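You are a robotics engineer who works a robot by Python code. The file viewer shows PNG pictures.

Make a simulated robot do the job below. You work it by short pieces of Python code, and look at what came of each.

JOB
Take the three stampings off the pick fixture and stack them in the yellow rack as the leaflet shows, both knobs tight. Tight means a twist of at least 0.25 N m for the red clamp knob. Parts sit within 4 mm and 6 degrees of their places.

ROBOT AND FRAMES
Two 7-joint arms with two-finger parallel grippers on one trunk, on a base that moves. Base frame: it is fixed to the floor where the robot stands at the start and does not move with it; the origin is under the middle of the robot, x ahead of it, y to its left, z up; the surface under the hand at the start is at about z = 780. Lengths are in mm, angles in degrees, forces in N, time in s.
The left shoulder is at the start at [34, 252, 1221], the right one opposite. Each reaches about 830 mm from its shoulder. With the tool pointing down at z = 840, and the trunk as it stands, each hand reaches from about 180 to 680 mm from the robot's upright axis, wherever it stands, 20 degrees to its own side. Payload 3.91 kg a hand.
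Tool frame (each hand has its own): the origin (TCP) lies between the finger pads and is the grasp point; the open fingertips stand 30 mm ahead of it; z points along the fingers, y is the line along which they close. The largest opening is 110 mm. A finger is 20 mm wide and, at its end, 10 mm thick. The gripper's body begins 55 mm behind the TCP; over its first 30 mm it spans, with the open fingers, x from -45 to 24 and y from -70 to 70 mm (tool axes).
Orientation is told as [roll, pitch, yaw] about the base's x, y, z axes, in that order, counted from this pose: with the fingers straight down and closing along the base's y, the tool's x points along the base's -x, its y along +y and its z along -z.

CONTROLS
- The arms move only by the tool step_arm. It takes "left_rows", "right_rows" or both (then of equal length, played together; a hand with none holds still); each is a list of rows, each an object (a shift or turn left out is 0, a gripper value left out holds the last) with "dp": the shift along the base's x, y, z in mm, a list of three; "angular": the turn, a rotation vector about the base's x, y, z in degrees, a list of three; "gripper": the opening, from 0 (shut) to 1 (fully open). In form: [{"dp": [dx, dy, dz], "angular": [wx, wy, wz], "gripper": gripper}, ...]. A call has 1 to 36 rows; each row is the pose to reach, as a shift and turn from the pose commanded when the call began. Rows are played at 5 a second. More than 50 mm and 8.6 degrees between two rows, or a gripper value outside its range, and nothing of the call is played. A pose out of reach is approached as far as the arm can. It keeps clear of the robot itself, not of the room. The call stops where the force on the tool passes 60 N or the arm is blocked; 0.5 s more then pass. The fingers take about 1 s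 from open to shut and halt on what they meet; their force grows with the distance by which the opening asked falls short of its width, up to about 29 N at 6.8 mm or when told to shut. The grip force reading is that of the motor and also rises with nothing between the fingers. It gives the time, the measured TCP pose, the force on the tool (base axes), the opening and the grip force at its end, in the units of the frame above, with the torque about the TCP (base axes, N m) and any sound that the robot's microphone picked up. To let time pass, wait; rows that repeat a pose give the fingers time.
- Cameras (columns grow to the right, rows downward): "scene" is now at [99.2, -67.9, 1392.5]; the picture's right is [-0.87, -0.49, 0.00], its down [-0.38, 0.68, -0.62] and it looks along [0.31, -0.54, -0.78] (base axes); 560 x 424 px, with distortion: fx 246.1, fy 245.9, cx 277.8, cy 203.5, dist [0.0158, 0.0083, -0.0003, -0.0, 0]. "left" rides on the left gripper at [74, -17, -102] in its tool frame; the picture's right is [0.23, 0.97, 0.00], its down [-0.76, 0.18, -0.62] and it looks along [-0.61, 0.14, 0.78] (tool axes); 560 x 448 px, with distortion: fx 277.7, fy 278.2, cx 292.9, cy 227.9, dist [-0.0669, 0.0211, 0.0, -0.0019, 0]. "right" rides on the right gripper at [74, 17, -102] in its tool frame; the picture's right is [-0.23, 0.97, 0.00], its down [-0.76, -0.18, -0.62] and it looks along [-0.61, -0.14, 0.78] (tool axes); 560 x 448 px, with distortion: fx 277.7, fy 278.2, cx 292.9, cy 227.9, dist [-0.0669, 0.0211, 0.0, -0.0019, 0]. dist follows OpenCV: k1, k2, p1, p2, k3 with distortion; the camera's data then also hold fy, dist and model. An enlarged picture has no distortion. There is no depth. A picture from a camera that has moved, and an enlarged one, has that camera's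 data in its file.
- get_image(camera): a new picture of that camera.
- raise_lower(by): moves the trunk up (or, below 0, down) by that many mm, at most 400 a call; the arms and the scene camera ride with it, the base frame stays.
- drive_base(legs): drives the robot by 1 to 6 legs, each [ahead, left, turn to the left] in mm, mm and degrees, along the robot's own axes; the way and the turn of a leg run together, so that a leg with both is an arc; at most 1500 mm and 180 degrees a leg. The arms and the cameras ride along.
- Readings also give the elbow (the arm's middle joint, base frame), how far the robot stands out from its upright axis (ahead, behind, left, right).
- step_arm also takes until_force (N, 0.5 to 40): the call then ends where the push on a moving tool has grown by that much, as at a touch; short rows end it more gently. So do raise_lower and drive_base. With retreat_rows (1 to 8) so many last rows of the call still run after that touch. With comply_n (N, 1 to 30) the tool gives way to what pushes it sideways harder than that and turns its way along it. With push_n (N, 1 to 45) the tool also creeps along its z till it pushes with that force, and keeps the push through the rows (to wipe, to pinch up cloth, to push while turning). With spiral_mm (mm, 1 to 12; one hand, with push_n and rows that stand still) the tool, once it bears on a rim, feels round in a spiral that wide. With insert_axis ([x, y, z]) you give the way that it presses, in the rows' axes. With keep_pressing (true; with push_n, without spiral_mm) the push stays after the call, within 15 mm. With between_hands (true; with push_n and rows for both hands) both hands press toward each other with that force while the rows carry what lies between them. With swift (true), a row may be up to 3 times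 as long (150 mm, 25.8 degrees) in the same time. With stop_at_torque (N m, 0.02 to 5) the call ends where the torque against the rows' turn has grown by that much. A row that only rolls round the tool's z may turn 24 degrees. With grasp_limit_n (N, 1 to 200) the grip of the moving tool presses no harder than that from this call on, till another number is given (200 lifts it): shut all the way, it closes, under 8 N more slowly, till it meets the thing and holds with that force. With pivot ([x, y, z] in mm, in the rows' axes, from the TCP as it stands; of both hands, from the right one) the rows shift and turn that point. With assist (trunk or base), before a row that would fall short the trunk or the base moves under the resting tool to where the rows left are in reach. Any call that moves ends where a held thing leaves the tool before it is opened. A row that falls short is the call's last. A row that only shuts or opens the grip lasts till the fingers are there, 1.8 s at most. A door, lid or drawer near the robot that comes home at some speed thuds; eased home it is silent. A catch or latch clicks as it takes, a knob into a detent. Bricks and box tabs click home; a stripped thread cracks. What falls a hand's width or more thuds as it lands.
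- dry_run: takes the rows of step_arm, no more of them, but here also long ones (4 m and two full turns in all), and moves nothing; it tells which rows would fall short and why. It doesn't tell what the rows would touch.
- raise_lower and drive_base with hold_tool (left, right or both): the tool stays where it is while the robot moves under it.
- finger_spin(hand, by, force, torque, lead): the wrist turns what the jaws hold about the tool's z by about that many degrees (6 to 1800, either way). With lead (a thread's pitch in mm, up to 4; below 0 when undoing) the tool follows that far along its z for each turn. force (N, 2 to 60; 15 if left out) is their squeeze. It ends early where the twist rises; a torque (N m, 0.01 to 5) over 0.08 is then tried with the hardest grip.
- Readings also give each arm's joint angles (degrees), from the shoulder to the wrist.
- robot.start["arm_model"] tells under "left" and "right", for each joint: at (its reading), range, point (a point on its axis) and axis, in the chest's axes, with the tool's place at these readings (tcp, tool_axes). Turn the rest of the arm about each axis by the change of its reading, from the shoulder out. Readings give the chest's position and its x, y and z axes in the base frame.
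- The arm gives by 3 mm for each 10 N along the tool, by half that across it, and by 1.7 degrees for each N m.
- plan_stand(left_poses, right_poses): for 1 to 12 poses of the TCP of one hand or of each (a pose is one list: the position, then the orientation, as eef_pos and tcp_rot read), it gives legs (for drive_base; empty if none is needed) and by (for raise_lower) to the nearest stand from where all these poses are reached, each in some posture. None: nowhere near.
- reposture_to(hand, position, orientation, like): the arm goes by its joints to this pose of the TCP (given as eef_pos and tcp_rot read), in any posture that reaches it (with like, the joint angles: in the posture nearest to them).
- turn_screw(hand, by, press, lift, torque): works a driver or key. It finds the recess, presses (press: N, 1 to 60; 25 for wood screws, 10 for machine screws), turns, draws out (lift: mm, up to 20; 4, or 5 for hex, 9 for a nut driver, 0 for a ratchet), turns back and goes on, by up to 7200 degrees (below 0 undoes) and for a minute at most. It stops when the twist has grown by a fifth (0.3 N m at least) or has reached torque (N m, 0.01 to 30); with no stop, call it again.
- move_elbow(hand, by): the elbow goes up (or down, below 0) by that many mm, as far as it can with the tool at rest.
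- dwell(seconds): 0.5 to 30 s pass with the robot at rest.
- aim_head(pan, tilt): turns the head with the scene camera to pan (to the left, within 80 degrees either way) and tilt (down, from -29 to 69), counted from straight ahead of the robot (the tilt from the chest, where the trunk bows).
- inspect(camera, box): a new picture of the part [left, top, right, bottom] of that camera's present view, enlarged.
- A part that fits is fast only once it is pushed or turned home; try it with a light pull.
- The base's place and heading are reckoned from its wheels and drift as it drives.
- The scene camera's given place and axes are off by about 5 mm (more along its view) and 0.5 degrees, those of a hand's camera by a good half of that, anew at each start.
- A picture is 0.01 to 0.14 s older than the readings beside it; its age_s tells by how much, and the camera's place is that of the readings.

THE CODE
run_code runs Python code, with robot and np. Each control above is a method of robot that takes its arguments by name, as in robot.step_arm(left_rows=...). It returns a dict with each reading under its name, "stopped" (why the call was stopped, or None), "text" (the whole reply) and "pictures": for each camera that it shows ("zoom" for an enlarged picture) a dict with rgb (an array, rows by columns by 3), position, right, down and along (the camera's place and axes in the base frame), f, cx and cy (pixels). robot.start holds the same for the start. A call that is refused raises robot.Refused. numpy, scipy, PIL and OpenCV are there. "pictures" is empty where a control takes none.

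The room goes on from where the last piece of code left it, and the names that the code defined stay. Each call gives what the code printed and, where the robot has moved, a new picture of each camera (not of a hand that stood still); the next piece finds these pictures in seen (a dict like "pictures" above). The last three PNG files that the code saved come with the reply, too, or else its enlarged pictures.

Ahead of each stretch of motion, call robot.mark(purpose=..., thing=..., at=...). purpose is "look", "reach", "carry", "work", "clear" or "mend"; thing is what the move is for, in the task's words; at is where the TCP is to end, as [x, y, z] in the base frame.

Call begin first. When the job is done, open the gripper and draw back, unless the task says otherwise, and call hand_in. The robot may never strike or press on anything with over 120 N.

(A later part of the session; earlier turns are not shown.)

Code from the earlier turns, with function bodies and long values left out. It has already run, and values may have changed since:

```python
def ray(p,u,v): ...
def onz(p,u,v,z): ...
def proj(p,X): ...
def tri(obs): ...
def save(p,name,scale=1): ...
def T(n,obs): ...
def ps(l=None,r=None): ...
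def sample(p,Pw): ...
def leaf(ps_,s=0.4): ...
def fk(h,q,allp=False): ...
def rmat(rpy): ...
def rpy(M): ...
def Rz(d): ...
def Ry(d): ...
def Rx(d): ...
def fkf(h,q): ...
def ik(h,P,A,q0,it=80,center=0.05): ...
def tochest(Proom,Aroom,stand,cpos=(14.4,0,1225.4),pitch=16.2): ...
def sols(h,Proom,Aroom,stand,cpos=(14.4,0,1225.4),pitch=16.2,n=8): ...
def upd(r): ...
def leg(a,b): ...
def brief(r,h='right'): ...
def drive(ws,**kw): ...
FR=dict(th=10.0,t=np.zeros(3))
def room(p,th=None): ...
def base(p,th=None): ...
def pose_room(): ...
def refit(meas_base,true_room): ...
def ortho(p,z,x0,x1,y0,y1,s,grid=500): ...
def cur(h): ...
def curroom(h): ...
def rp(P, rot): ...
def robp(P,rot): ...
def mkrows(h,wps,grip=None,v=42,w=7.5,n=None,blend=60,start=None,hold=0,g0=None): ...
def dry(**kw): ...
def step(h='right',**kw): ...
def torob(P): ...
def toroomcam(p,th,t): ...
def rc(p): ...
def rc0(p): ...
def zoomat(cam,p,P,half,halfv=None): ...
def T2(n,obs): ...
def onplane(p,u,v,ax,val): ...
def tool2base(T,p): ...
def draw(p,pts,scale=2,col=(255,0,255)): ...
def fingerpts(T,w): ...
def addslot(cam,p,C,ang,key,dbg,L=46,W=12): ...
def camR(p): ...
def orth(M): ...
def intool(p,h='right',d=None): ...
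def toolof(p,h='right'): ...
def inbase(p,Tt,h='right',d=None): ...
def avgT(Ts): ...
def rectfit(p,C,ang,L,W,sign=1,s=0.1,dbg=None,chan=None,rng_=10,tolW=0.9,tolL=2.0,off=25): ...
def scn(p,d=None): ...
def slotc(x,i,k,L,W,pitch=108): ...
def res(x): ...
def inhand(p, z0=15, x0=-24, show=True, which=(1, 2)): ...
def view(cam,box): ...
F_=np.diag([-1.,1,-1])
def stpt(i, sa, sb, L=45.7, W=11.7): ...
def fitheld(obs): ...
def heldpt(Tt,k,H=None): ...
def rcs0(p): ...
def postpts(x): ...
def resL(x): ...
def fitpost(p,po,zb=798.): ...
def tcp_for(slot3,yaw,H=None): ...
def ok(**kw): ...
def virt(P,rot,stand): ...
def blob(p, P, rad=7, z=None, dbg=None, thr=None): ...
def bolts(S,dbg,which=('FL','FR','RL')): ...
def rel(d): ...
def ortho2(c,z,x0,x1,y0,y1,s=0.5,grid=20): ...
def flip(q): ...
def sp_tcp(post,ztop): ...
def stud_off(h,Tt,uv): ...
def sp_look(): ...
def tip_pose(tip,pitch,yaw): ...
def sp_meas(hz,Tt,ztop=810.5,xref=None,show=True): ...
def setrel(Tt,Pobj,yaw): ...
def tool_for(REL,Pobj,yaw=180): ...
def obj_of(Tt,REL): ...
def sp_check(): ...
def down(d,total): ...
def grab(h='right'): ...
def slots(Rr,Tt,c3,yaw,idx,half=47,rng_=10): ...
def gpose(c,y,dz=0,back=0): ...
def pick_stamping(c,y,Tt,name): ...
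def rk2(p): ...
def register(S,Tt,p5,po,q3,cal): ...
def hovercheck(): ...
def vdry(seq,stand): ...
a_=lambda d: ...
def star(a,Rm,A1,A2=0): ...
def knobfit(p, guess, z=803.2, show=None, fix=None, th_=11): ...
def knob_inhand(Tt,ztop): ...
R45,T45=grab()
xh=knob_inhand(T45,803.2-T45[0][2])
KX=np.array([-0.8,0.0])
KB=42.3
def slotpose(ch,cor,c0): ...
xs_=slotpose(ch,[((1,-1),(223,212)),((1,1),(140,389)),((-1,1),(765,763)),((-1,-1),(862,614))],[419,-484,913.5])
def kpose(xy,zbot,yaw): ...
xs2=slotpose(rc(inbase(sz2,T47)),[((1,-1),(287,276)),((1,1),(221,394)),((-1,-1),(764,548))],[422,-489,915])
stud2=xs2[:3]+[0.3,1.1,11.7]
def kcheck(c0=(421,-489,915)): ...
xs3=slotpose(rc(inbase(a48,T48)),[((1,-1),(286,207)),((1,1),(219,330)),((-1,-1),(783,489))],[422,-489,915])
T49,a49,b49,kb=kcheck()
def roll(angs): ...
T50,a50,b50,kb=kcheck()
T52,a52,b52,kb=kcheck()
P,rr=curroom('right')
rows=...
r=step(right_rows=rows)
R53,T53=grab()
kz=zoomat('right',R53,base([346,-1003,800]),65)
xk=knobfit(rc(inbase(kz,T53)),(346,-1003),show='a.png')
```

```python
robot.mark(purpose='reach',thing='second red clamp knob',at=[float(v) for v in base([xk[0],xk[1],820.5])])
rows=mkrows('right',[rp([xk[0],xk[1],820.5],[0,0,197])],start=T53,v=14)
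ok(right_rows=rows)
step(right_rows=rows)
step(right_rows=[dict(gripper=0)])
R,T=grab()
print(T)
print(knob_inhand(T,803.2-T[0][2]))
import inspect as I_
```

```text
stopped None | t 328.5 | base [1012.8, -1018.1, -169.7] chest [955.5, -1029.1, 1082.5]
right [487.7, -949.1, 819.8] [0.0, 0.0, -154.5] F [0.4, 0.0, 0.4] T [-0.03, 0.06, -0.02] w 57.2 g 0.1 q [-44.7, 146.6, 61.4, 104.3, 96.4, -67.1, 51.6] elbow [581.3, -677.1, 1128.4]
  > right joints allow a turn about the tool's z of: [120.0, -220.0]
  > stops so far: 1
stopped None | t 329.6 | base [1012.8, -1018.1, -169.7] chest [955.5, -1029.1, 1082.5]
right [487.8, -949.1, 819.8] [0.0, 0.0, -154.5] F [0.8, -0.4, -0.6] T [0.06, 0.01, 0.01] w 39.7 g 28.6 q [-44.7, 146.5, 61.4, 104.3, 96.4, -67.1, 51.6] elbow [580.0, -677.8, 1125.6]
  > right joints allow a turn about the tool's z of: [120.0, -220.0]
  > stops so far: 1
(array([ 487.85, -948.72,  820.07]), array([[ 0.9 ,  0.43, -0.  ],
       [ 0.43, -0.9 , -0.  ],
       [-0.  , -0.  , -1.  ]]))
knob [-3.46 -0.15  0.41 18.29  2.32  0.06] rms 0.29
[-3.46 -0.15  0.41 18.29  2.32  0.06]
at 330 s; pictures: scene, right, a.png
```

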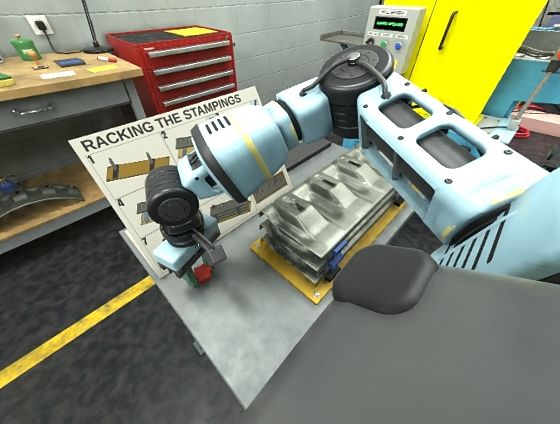

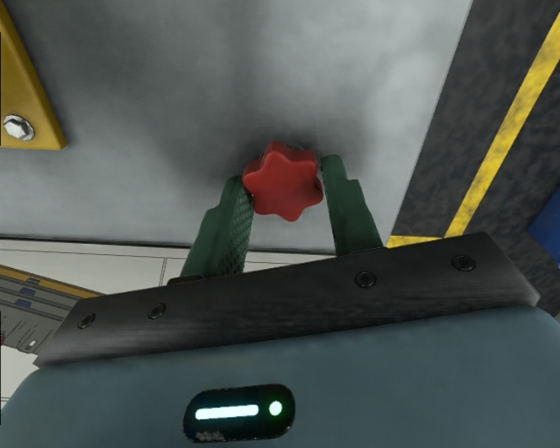

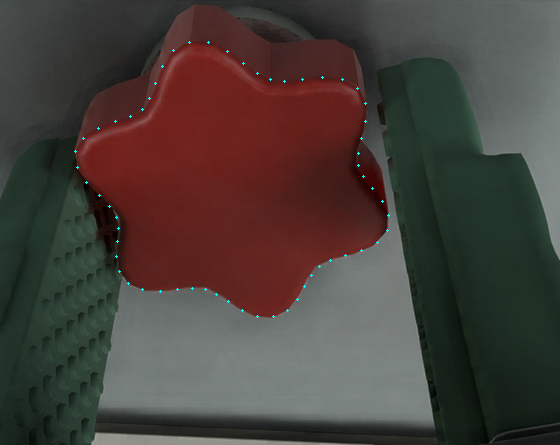

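```python
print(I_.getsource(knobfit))
print('room TCP',room(T[0]),'xk',xk,'KX,KB',KX,KB,'T53',room(T53[0]))
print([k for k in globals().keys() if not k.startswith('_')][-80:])
kz=view('right',[225,140,365,255])
for zt in (-14,-16,-17,-18,-19,-20,-22):
    print(zt,end=' ');knobfit(flip(intool(kz)),(0,0),z=zt,show='a.png')
```

```text
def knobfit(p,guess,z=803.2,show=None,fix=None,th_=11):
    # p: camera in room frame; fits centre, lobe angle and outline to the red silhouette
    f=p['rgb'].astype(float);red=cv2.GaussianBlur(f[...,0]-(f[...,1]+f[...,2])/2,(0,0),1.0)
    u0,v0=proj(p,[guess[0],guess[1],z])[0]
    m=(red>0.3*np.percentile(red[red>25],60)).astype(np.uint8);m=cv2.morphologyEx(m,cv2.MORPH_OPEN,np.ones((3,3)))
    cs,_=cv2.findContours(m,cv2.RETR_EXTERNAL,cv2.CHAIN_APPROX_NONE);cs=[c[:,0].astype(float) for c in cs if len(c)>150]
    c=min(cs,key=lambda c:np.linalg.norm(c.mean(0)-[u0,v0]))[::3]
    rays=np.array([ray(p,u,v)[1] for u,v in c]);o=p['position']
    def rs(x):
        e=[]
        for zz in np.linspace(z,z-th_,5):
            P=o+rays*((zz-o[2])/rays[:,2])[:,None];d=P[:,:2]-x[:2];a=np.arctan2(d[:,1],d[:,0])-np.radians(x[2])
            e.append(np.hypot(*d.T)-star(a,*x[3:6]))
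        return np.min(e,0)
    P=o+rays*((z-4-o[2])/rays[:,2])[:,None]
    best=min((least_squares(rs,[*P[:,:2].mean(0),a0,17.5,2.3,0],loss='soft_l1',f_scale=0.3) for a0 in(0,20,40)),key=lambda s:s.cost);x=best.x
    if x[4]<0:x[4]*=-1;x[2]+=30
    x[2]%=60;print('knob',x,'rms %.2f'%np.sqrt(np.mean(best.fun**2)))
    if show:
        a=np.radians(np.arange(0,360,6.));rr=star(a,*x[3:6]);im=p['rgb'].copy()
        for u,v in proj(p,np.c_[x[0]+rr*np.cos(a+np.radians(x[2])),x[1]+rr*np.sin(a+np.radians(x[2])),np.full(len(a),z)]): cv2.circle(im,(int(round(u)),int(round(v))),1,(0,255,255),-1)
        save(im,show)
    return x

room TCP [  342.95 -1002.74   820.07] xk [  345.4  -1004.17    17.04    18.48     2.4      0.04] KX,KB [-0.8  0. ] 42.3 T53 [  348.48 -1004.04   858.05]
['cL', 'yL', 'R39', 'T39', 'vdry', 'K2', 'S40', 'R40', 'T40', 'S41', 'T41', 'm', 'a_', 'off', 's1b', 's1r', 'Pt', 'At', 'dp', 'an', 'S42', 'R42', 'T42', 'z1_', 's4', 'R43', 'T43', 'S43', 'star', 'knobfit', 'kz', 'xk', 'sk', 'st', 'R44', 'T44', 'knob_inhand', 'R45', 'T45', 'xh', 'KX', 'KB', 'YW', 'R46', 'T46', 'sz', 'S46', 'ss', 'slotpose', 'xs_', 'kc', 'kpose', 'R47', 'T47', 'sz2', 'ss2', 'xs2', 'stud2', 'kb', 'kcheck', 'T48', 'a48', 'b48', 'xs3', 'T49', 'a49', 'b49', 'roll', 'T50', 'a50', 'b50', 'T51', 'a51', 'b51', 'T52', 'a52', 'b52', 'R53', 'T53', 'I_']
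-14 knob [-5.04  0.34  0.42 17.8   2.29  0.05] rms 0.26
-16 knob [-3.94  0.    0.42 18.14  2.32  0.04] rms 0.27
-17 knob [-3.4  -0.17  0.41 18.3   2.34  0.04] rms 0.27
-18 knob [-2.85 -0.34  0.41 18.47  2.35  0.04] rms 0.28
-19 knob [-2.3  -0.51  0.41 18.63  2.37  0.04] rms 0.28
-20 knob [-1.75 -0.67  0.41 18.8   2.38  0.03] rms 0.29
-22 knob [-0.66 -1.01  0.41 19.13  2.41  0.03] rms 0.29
at 330 s; pictures: a.png
```

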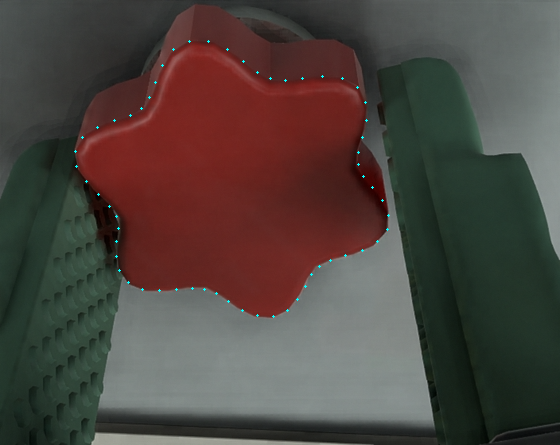

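```python
print('first knob',xh, room(T45[0]))
KX=np.array([-3.1,-0.1]);KB=40.5
YW=290
stud=np.array([419.2,-807.9])
hov=stud+24*np.array([np.cos(np.radians(YW)),np.sin(np.radians(YW))])
p0=room(T[0])
wps=[rp([p0[0],p0[1],880],[0,0,197]),rp([365,-975,985],[0,0,220]),rp([hov[0],hov[1],992],[0,0,YW])]
rows=mkrows('right',wps,start=T,v=36,w=7)
print(len(rows))
d=robot.dry_run(right_rows=rows);print(d['text'])
```

```text
first knob [-0.81 -0.53 59.96 18.43  2.33  0.05] [ 452.   -995.54  821.96]
17
every row is in reach
at 330 s; pictures: scene
```

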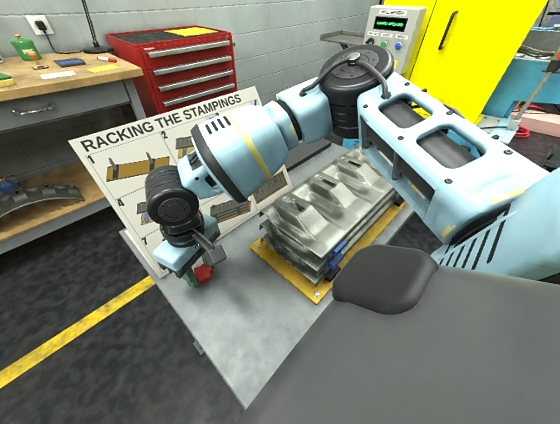

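```python
KX=np.array([-3.0,0.]);KB=41.3
robot.mark(purpose='carry',thing='second red clamp knob',at=[float(v) for v in base([stud[0],stud[1],962])])
step(right_rows=rows)
R54,T54=grab();print(room(T54[0]),rpy(Rz(-FR['th'])@T54[1]))
sz=zoomat('right',R54,base([419,-808,920]),55);save(sz,'a.png',2)
S54=robot.get_image(camera='scene')['pictures']['scene']
ss=zoomat('scene',S54,base([421,-808,935]),47);save(ss,'b.png',2)
```

```text
stopped None | t 333.3 | base [1012.8, -1018.1, -169.7] chest [954.6, -1029.5, 1078.6]
right [544.8, -763.7, 992.6] [0.0, -0.1, -61.3] F [0.0, 0.0, 0.2] T [-0.03, 0.03, 0.0] w 39.7 g 29.1 q [-24.9, 110.4, 73.1, 121.4, 107.2, -96.3, -57.4] elbow [715.6, -513.4, 1137.0]
  > right joints allow a turn about the tool's z of: [230.0, -110.0]
  > stops so far: 1
[ 426.64 -828.75  992.91] [  0.06  -0.11 -69.91]
at 333 s; pictures: scene, right, a.png, b.png
```

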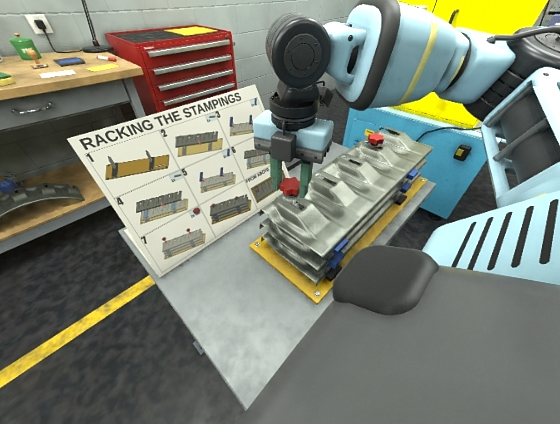

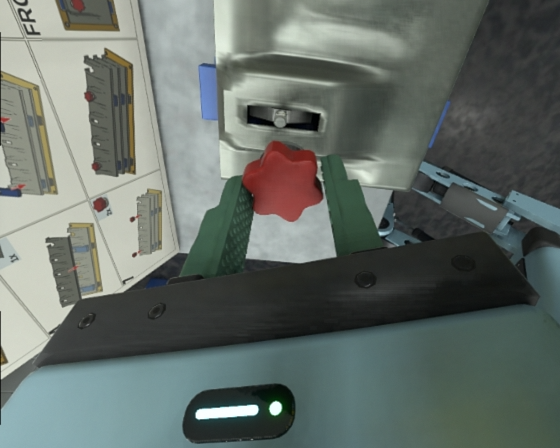

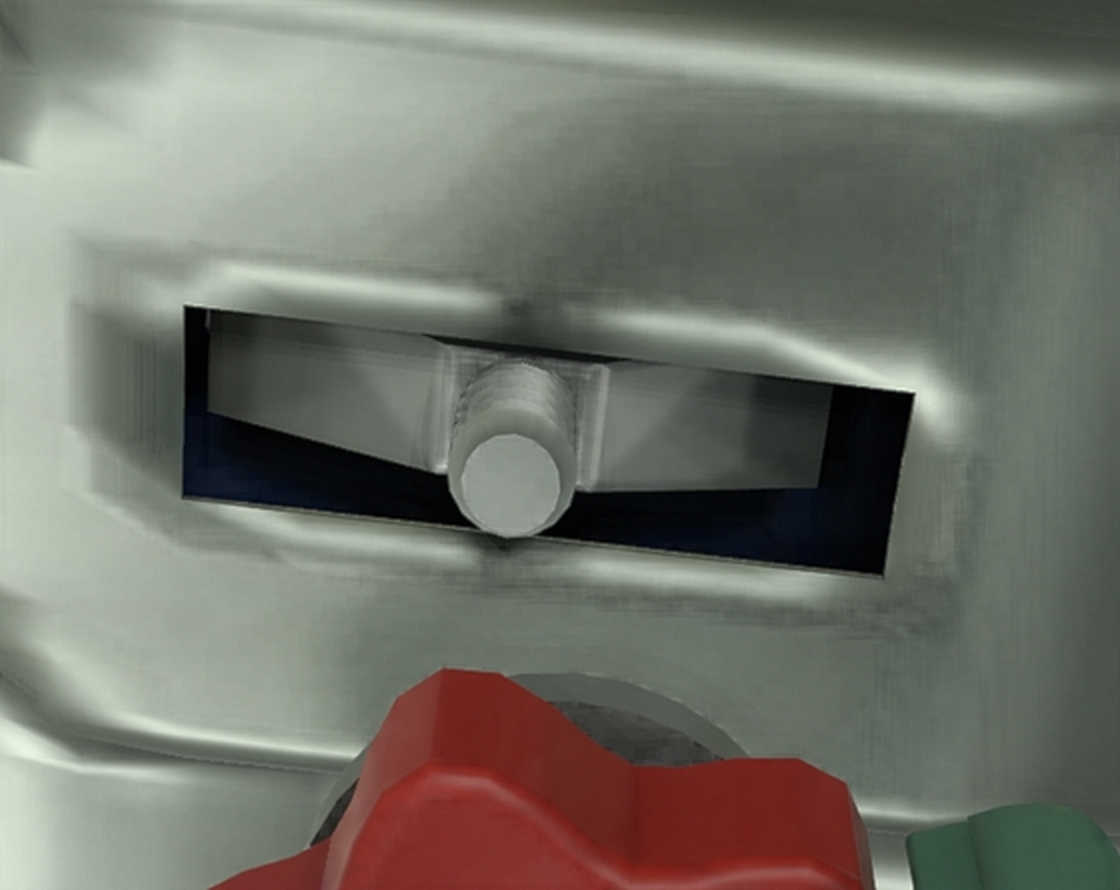

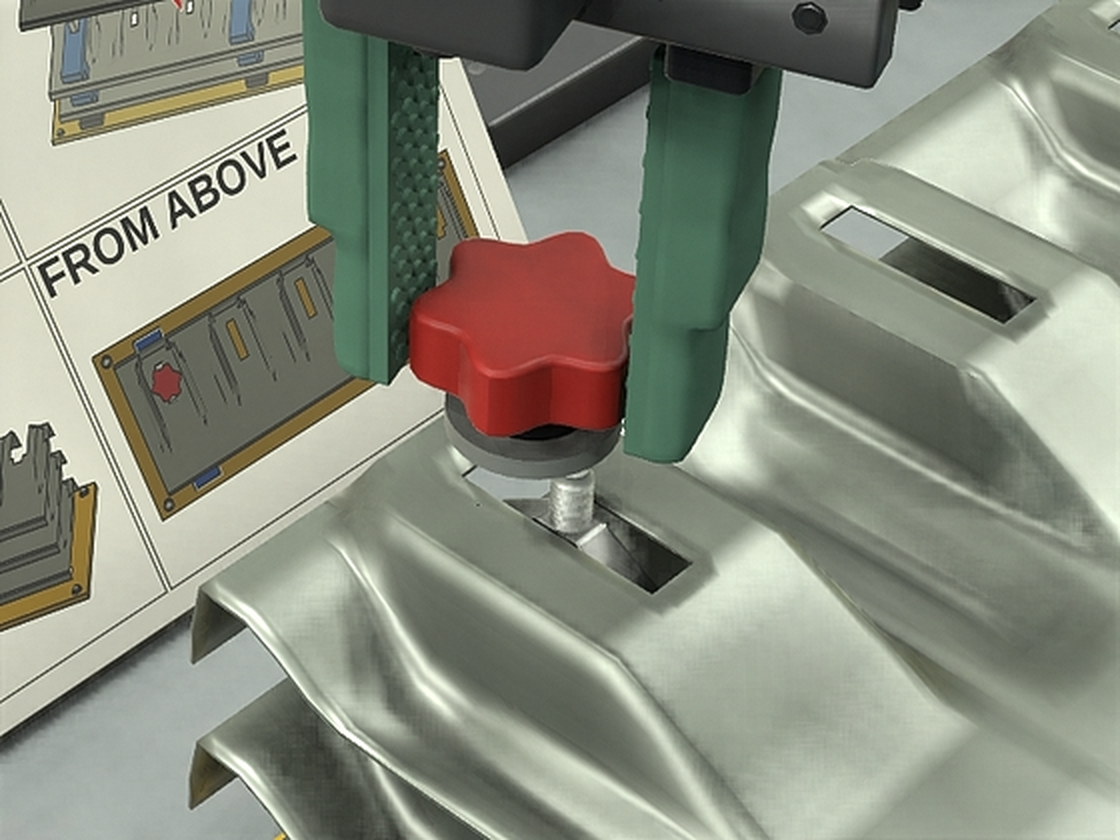

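```python
print([stpt(3,a,b) for a in (1,-1) for b in (1,-1)])
ch=rc(inbase(sz,T54))
xs5=slotpose(ch,[((1,-1),(185,305)),((1,1),(183,497)),((-1,-1),(914,393)),((-1,1),(884,575))],(421,-808,914))
st5=onz(ch,511/2,485/2,xs5[2]+11.7);print('stud',st5)
print('earlier right',xs_,xs2,xs3,stud2)
print(knob_inhand(T54,-17.8))
```

```text
[array([22.85,  5.85,  0.  ]), array([22.85, -5.85,  0.  ]), array([-22.85,   5.85,   0.  ]), array([-22.85,  -5.85,   0.  ])]
slot [ 422.4  -809.68  916.4   180.29] rms 0.36
stud [ 420.54 -808.67  928.1 ]
earlier right [ 422.01 -489.08  915.79  180.29] [ 420.97 -489.54  915.92  180.13] [ 421.24 -489.42  914.82  180.29] [ 421.27 -488.44  927.62]
knob [-3.05 -0.36  0.07 18.41  2.31  0.01] rms 0.62
[-3.05 -0.36  0.07 18.41  2.31  0.01]
at 333 s; pictures: a.png
```

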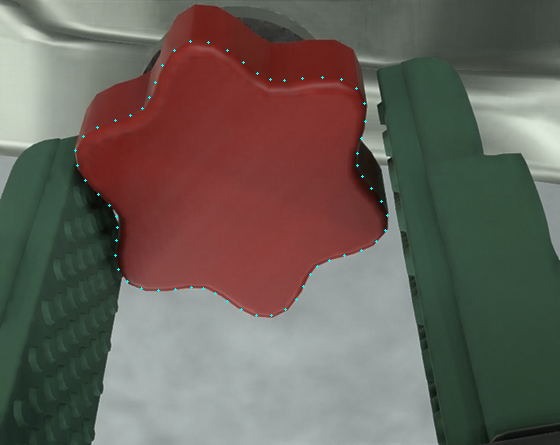

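```python
rows=mkrows('right',[kpose(st5[:2],938,YW),kpose(st5[:2],930.5,YW)],start=T54,v=12,blend=8)
ok(right_rows=rows)
step(right_rows=rows,until_force=5)
T55,a55,b55,kb55=kcheck((422,-809,915))
```

```text
stopped None | t 335.0 | base [1012.8, -1018.1, -169.7] chest [954.6, -1029.6, 1078.6]
right [537.9, -747.5, 971.2] [0.0, 0.0, -61.4] F [0.0, 0.1, -0.5] T [-0.01, 0.03, -0.01] w 39.7 g 29.6 q [-26.3, 107.9, 70.9, 121.0, 104.1, -94.9, -60.5] elbow [722.6, -504.3, 1129.2]
  > right joints allow a turn about the tool's z of: [230.0, -110.0]
  > stops so far: 1
knob bottom by arm [ 421.92 -808.59  929.97] [  0.05  -0.07 -70.01]
at 335 s; pictures: scene, right, a.png, b.png
```

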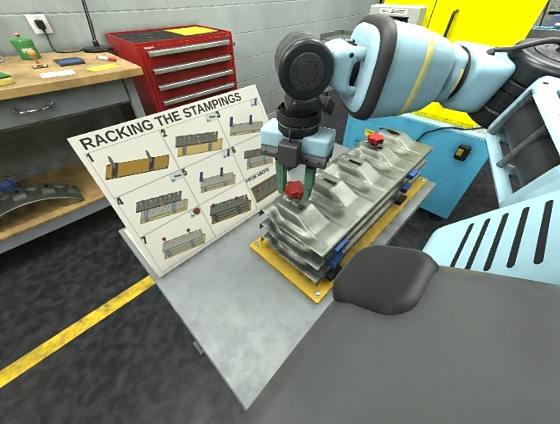

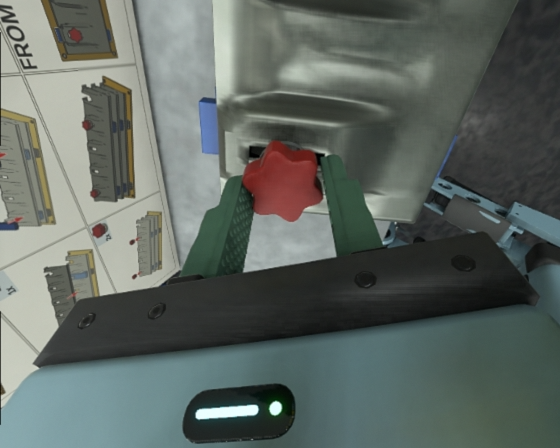

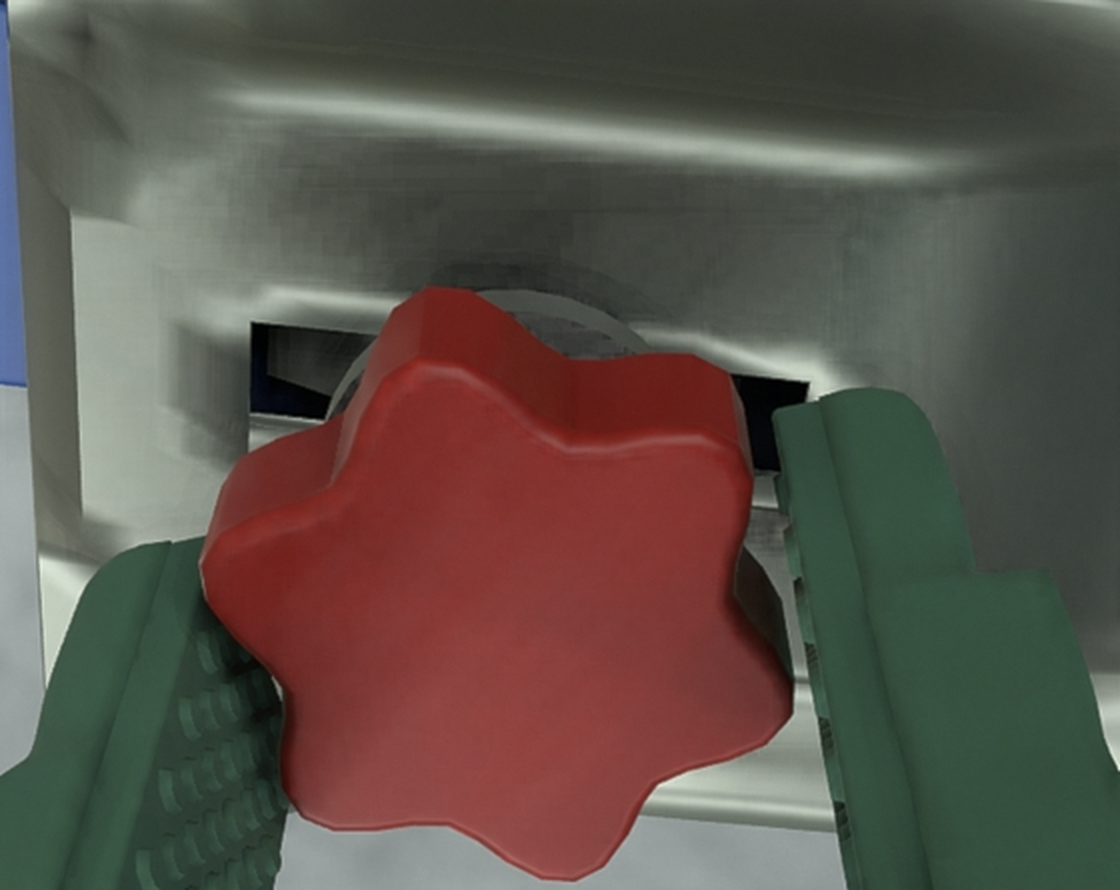

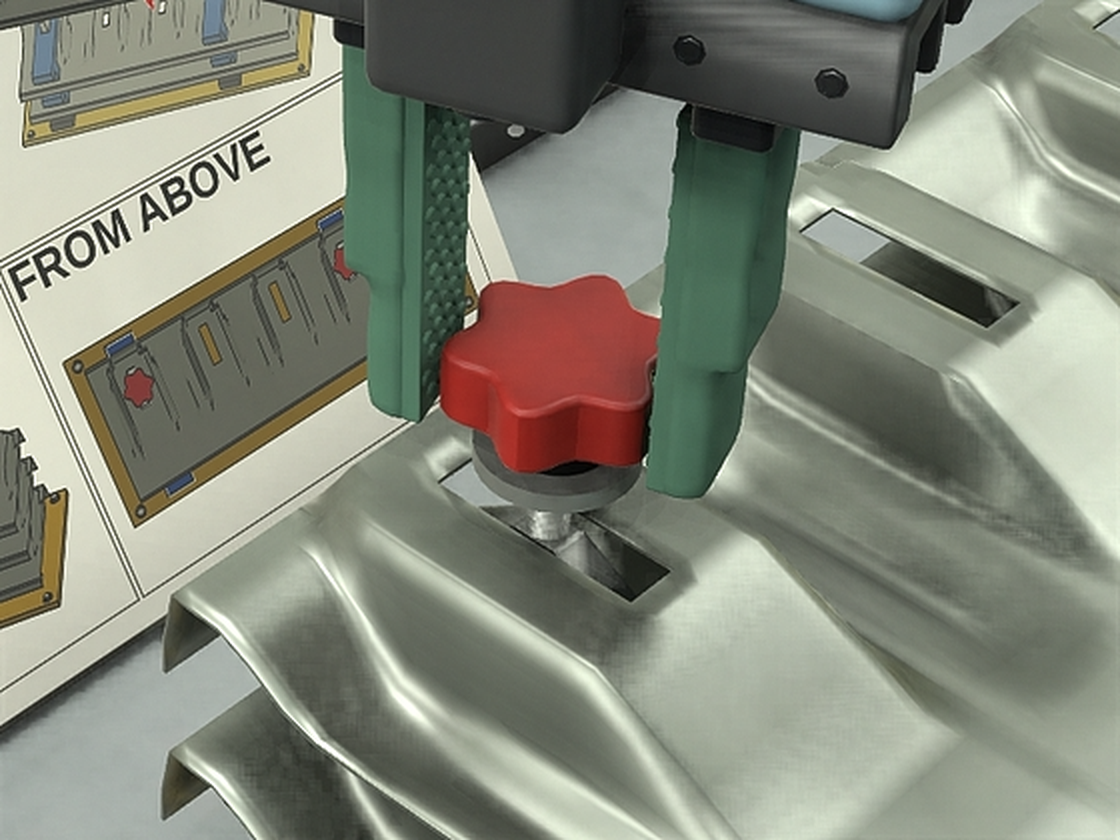

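```python
ch=rc(inbase(a55,T55))
xs6=slotpose(ch,[((1,-1),(251,321)),((1,1),(250,412)),((-1,-1),(810,381))],(422,-809,915))
# with the height held
for z in (914.5,915.5,916.4):
    P=[onz(ch,u/2,v/2,z) for u,v in ((251,321),(250,412),(810,381))]
    print(z,P,np.linalg.norm(P[0]-P[2]),np.linalg.norm(P[0]-P[1]))
st6=xs6[:3]+(st5-xs5[:3]);print('stud',st6,'knob',kb55,'err',st6-kb55)
```

```text
slot [ 422.59 -810.13  912.34  178.04] rms 6.20
914.5 [array([ 399.77, -804.35,  914.5 ]), array([ 399.83, -812.22,  914.5 ]), array([ 445.67, -804.17,  914.5 ])] 45.905776131065565 7.8775444090996345
915.5 [array([ 399.88, -803.93,  915.5 ]), array([ 399.94, -811.75,  915.5 ]), array([ 445.5 , -803.75,  915.5 ])] 45.61667860192111 7.82793456004943
916.4 [array([ 399.98, -803.55,  916.4 ]), array([ 400.04, -811.33,  916.4 ]), array([ 445.34, -803.37,  916.4 ])] 45.35649082569107 7.783285695904133
stud [ 420.73 -809.13  924.04] knob [ 421.92 -808.59  929.97] err [-1.19 -0.53 -5.93]
at 335 s; pictures: none, as the robot has not moved
```

```python
rows=[dict(dp=rel([-1.1,-0.2,-dz])) for dz in (0.3,1.5,3,4.5,6,7.5,9,10.5,12)]
step(right_rows=rows,until_force=3.5)
T56,a56,b56,kb56=kcheck((422,-809,915))
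```

```text
stopped stopped in row 7 (right hand): the force on the tool changed by as much as was asked; the commanded pose now lies on the row's line, as far along as the tool got | t 336.9 | base [1012.8, -1018.1, -169.7] chest [954.6, -1029.6, 1078.6]
right [537.4, -750.1, 966.5] [0.1, 0.0, -61.4] F [0.2, 0.4, -1.0] T [0.01, -0.02, 0.04] w 39.7 g 29.3 q [-26.6, 108.2, 70.4, 121.0, 103.7, -94.2, -60.3] elbow [720.0, -503.9, 1127.0]
  > right joints allow a turn about the tool's z of: [230.0, -110.0]
  > stops so far: 1
  > stopped in row 7 (right hand): the force on the tool changed by as much as was asked; the commanded pose now lies on the row's line, as far along as the tool got
knob bottom by arm [ 420.29 -810.49  926.07] [  0.07  -0.02 -70.04]
at 337 s; pictures: scene, right, a.png, b.png
```

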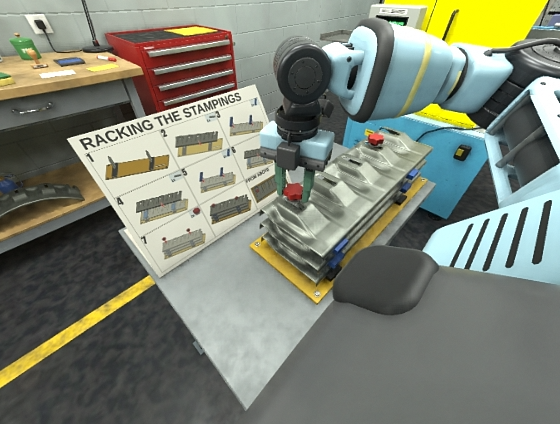

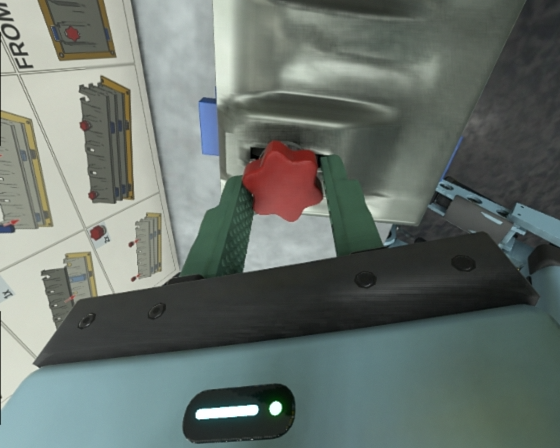

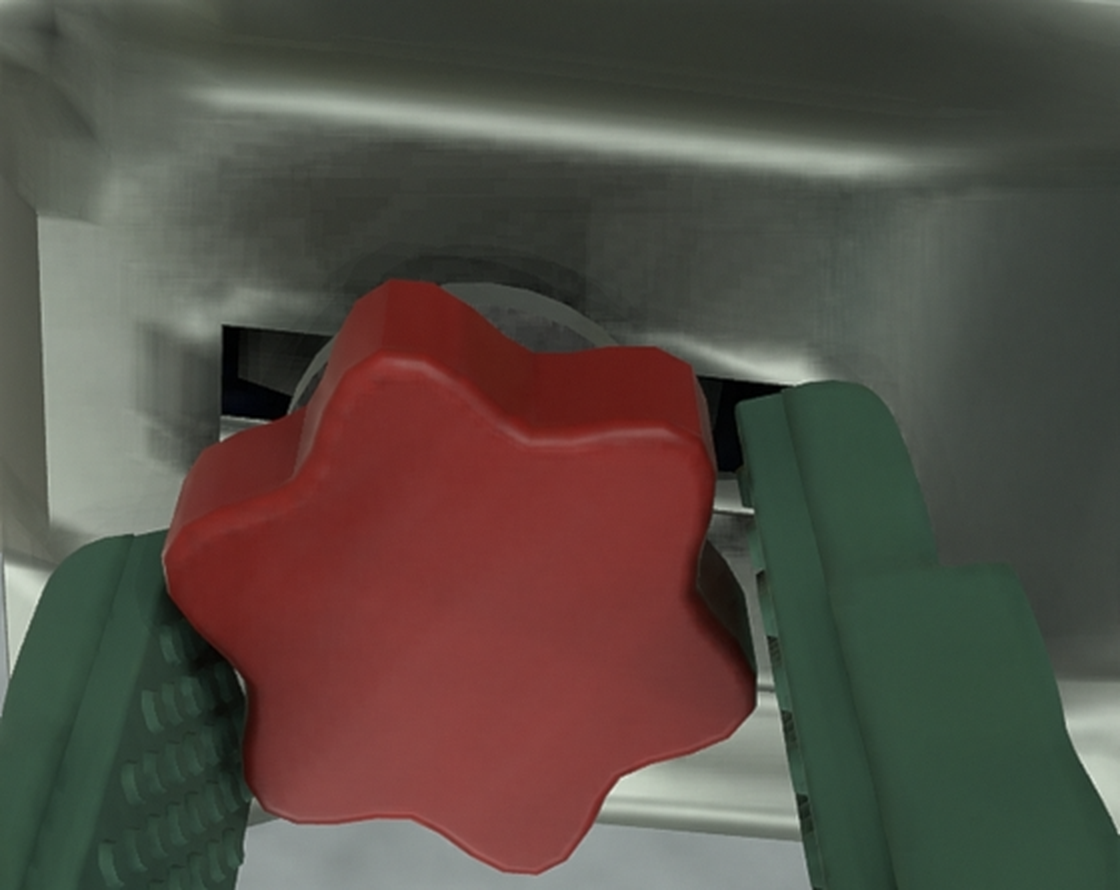

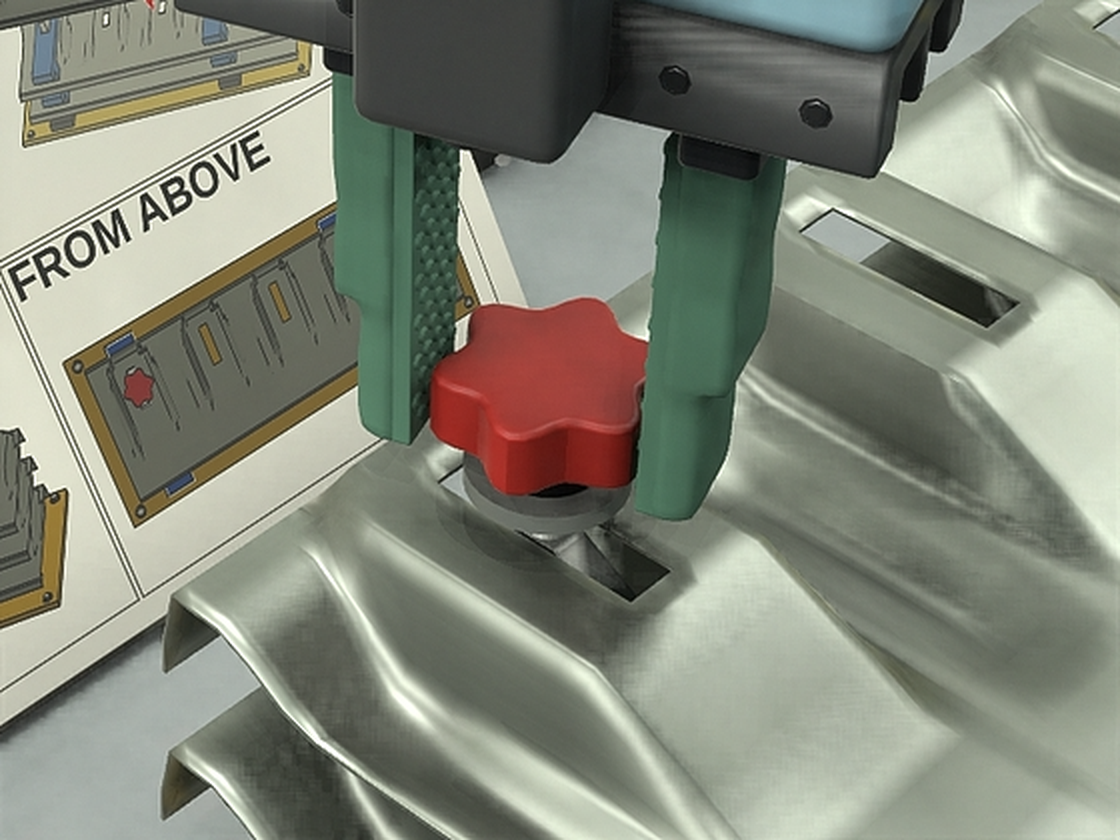

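```python
ch=rc(inbase(a56,T56))
for z in (914.5,915.2,916.4): print(z,onz(ch,221/2,324/2,z),onz(ch,780/2,384/2,z))
for n in ('T47','T48','T49','T50','T51','T52'):
    Tt=globals()[n];print(n,room(Tt[0]),room(Tt[0]+Tt[1]@F_@np.r_[-0.8,0,-42.3]),rpy(Rz(-FR['th'])@Tt[1]))
print(stud2,xs3)
print(room(T55[0]),room(T56[0]))
save(b49,'a.png',2);save(b50,'b.png',2)
```

```text
914.5 [ 399.17 -805.34  914.5 ] [ 444.1  -805.21  914.5 ]
915.2 [ 399.24 -805.04  915.2 ] [ 443.98 -804.91  915.2 ]
916.4 [ 399.38 -804.54  916.4 ] [ 443.76 -804.41  916.4 ]
T47 [ 421.64 -487.78  971.05] [ 421.03 -486.87  928.76] [  0.29   0.36 -45.08]
T48 [ 422.93 -489.73  964.19] [ 422.25 -488.79  921.89] [  0.24   0.47 -45.08]
T49 [ 421.91 -488.8   964.09] [ 421.27 -487.94  921.79] [  0.21   0.35 -45.2 ]
T50 [ 423.59 -487.32  963.  ] [ 423.37 -487.36  920.7 ] [ 0.05 -0.78 19.13]
T51 [ 420.67 -486.62  960.43] [ 420.29 -486.83  918.13] [-0.1  -0.51 18.72]
T52 [ 422.01 -487.77  959.08] [ 422.59 -489.    916.8 ] [ -0.22   0.74 108.62]
[ 421.27 -488.44  927.62] [ 421.24 -489.42  914.82  180.29]
[ 422.9  -811.38  971.27] [ 421.26 -813.31  967.37]
at 337 s; pictures: a.png, b.png
```

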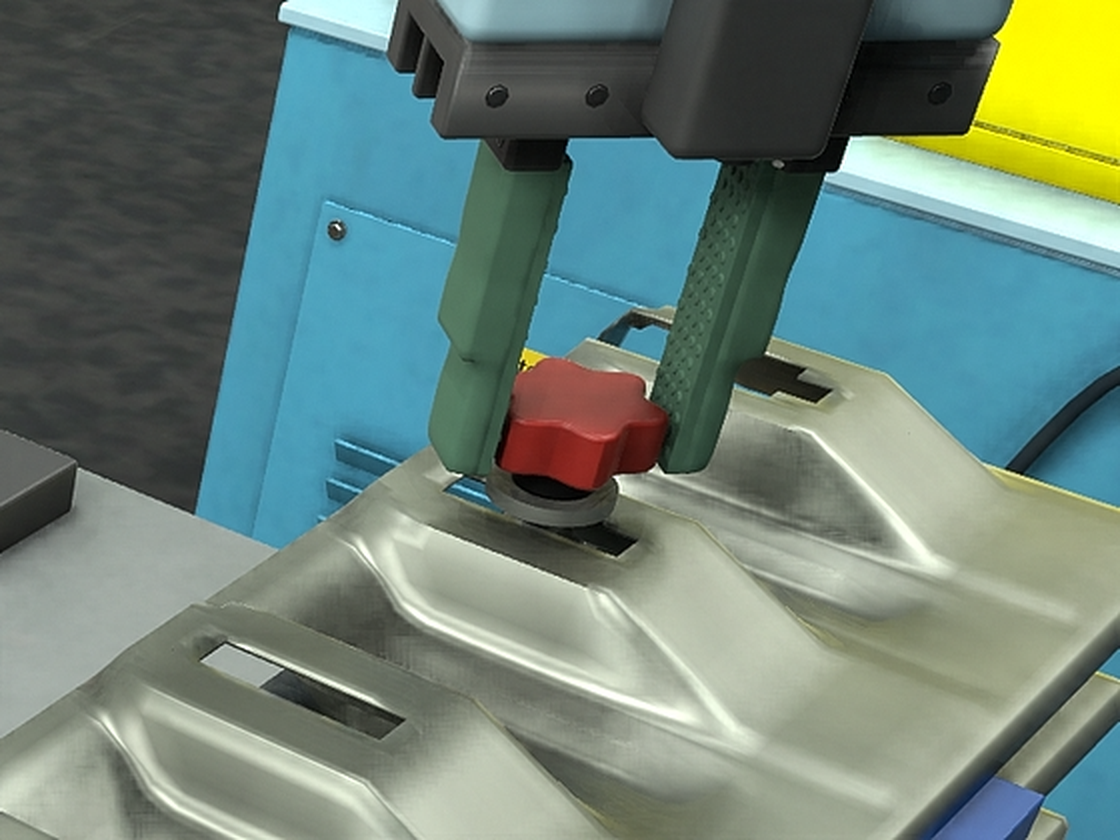

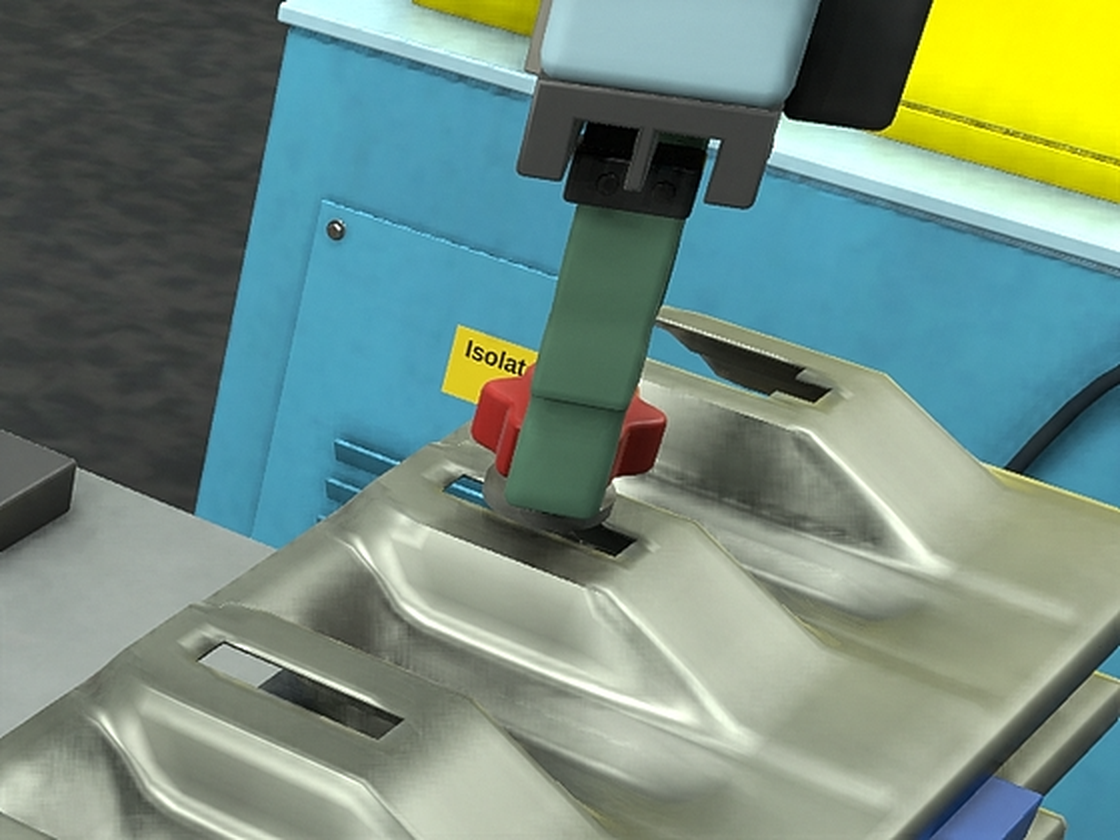

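```python
rows=[dict(dp=rel([0.1,0.7,0.3])),dict(dp=rel([0.1,1.2,0]))]+[dict(dp=rel([0.1,1.2,-dz])) for dz in (1,2.2,3.4,4.6,5.8,7,8)]
step(right_rows=rows,until_force=3.5)
T57,a57,b57,kb57=kcheck((422,-809,915))
```

```text
stopped stopped in row 8 (right hand): the force on the tool changed by as much as was asked; the commanded pose now lies on the row's line, as far along as the tool got | t 339.0 | base [1012.8, -1018.1, -169.7] chest [954.6, -1029.6, 1078.6]
right [536.2, -749.8, 961.9] [-0.1, 0.1, -61.3] F [0.0, 0.3, 0.0] T [-0.02, -0.06, 0.0] w 39.7 g 28.8 q [-26.7, 108.0, 69.9, 121.5, 102.9, -93.6, -60.2] elbow [723.8, -502.5, 1128.8]
  > right joints allow a turn about the tool's z of: [230.0, -110.0]
  > stops so far: 1
  > stopped in row 8 (right hand): the force on the tool changed by as much as was asked; the commanded pose now lies on the row's line, as far along as the tool got
knob bottom by arm [ 420.11 -810.51  921.45] [ -0.12   0.15 -69.96]
at 339 s; pictures: scene, right, a.png, b.png
```

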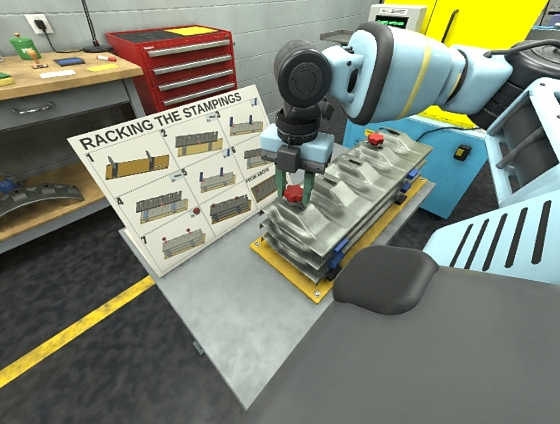

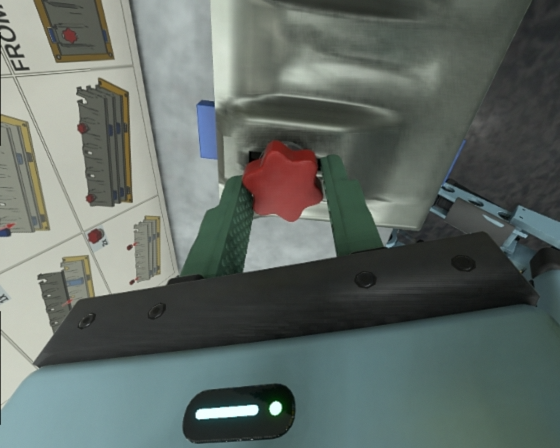

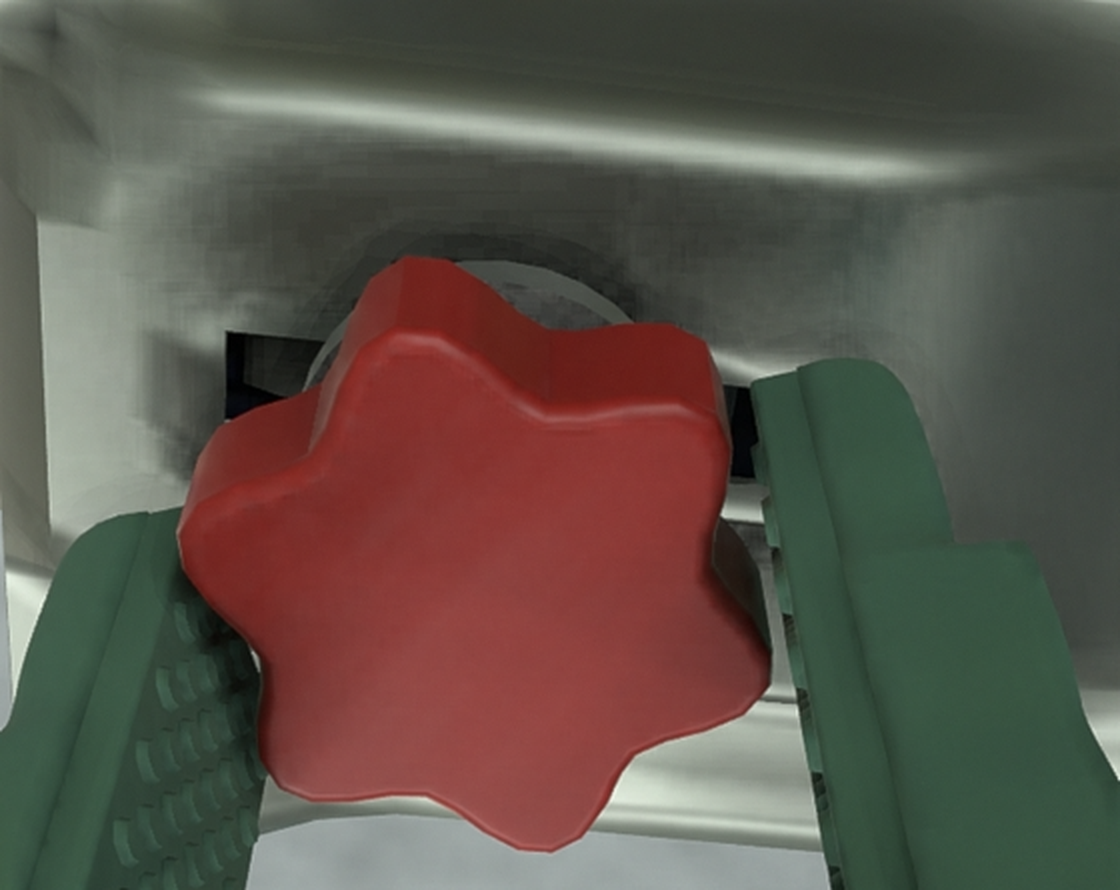

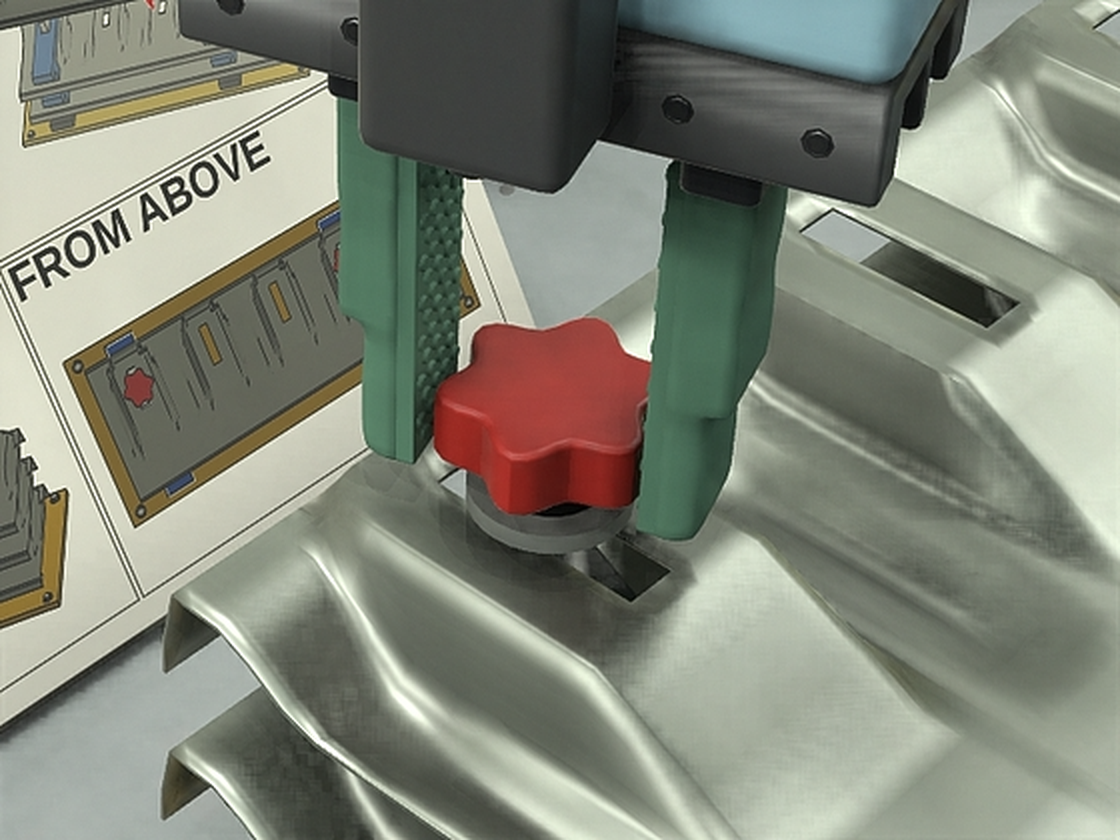

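```python
robot.mark(purpose='work',thing='second red clamp knob',at=[float(v) for v in T57[0]-[0,0,5]])
pv=[float(v) for v in (T57[1]@F_@np.r_[KX,0])];print(pv)
try:
    step(right_rows=roll([8,24,44,64,84,104,124,144,164,184,200,208]),push_n=4,stop_at_torque=0.2,pivot=pv)
except robot.Refused as e:
    print('refused',e)
    step(right_rows=roll(list(np.r_[4,np.arange(12,205,8.),208])),push_n=4,stop_at_torque=0.2,pivot=pv)
T58,a58,b58,kb58=kcheck((422,-809,915))
```

```text
[-1.4416808120711155, 2.630873874037465, 0.007687328084148856]
stopped None | t 342.1 | base [1012.8, -1018.1, -169.8] chest [954.7, -1029.1, 1078.6]
right [534.8, -741.8, 961.7] [-0.1, -0.1, 90.8] F [-1.2, 5.5, 3.6] T [0.04, -0.02, 0.06] w 39.7 g 29.2 q [-9.8, 110.4, 49.6, 120.8, 106.0, -87.5, 144.7] elbow [729.2, -503.6, 1157.7]
  > right joints allow a turn about the tool's z of: [30.0, -320.0]
  > stops so far: 1
knob bottom by arm [ 420.13 -807.71  920.95] [-0.04 -0.13 82.14]
at 342 s; pictures: scene, right, a.png, b.png
```

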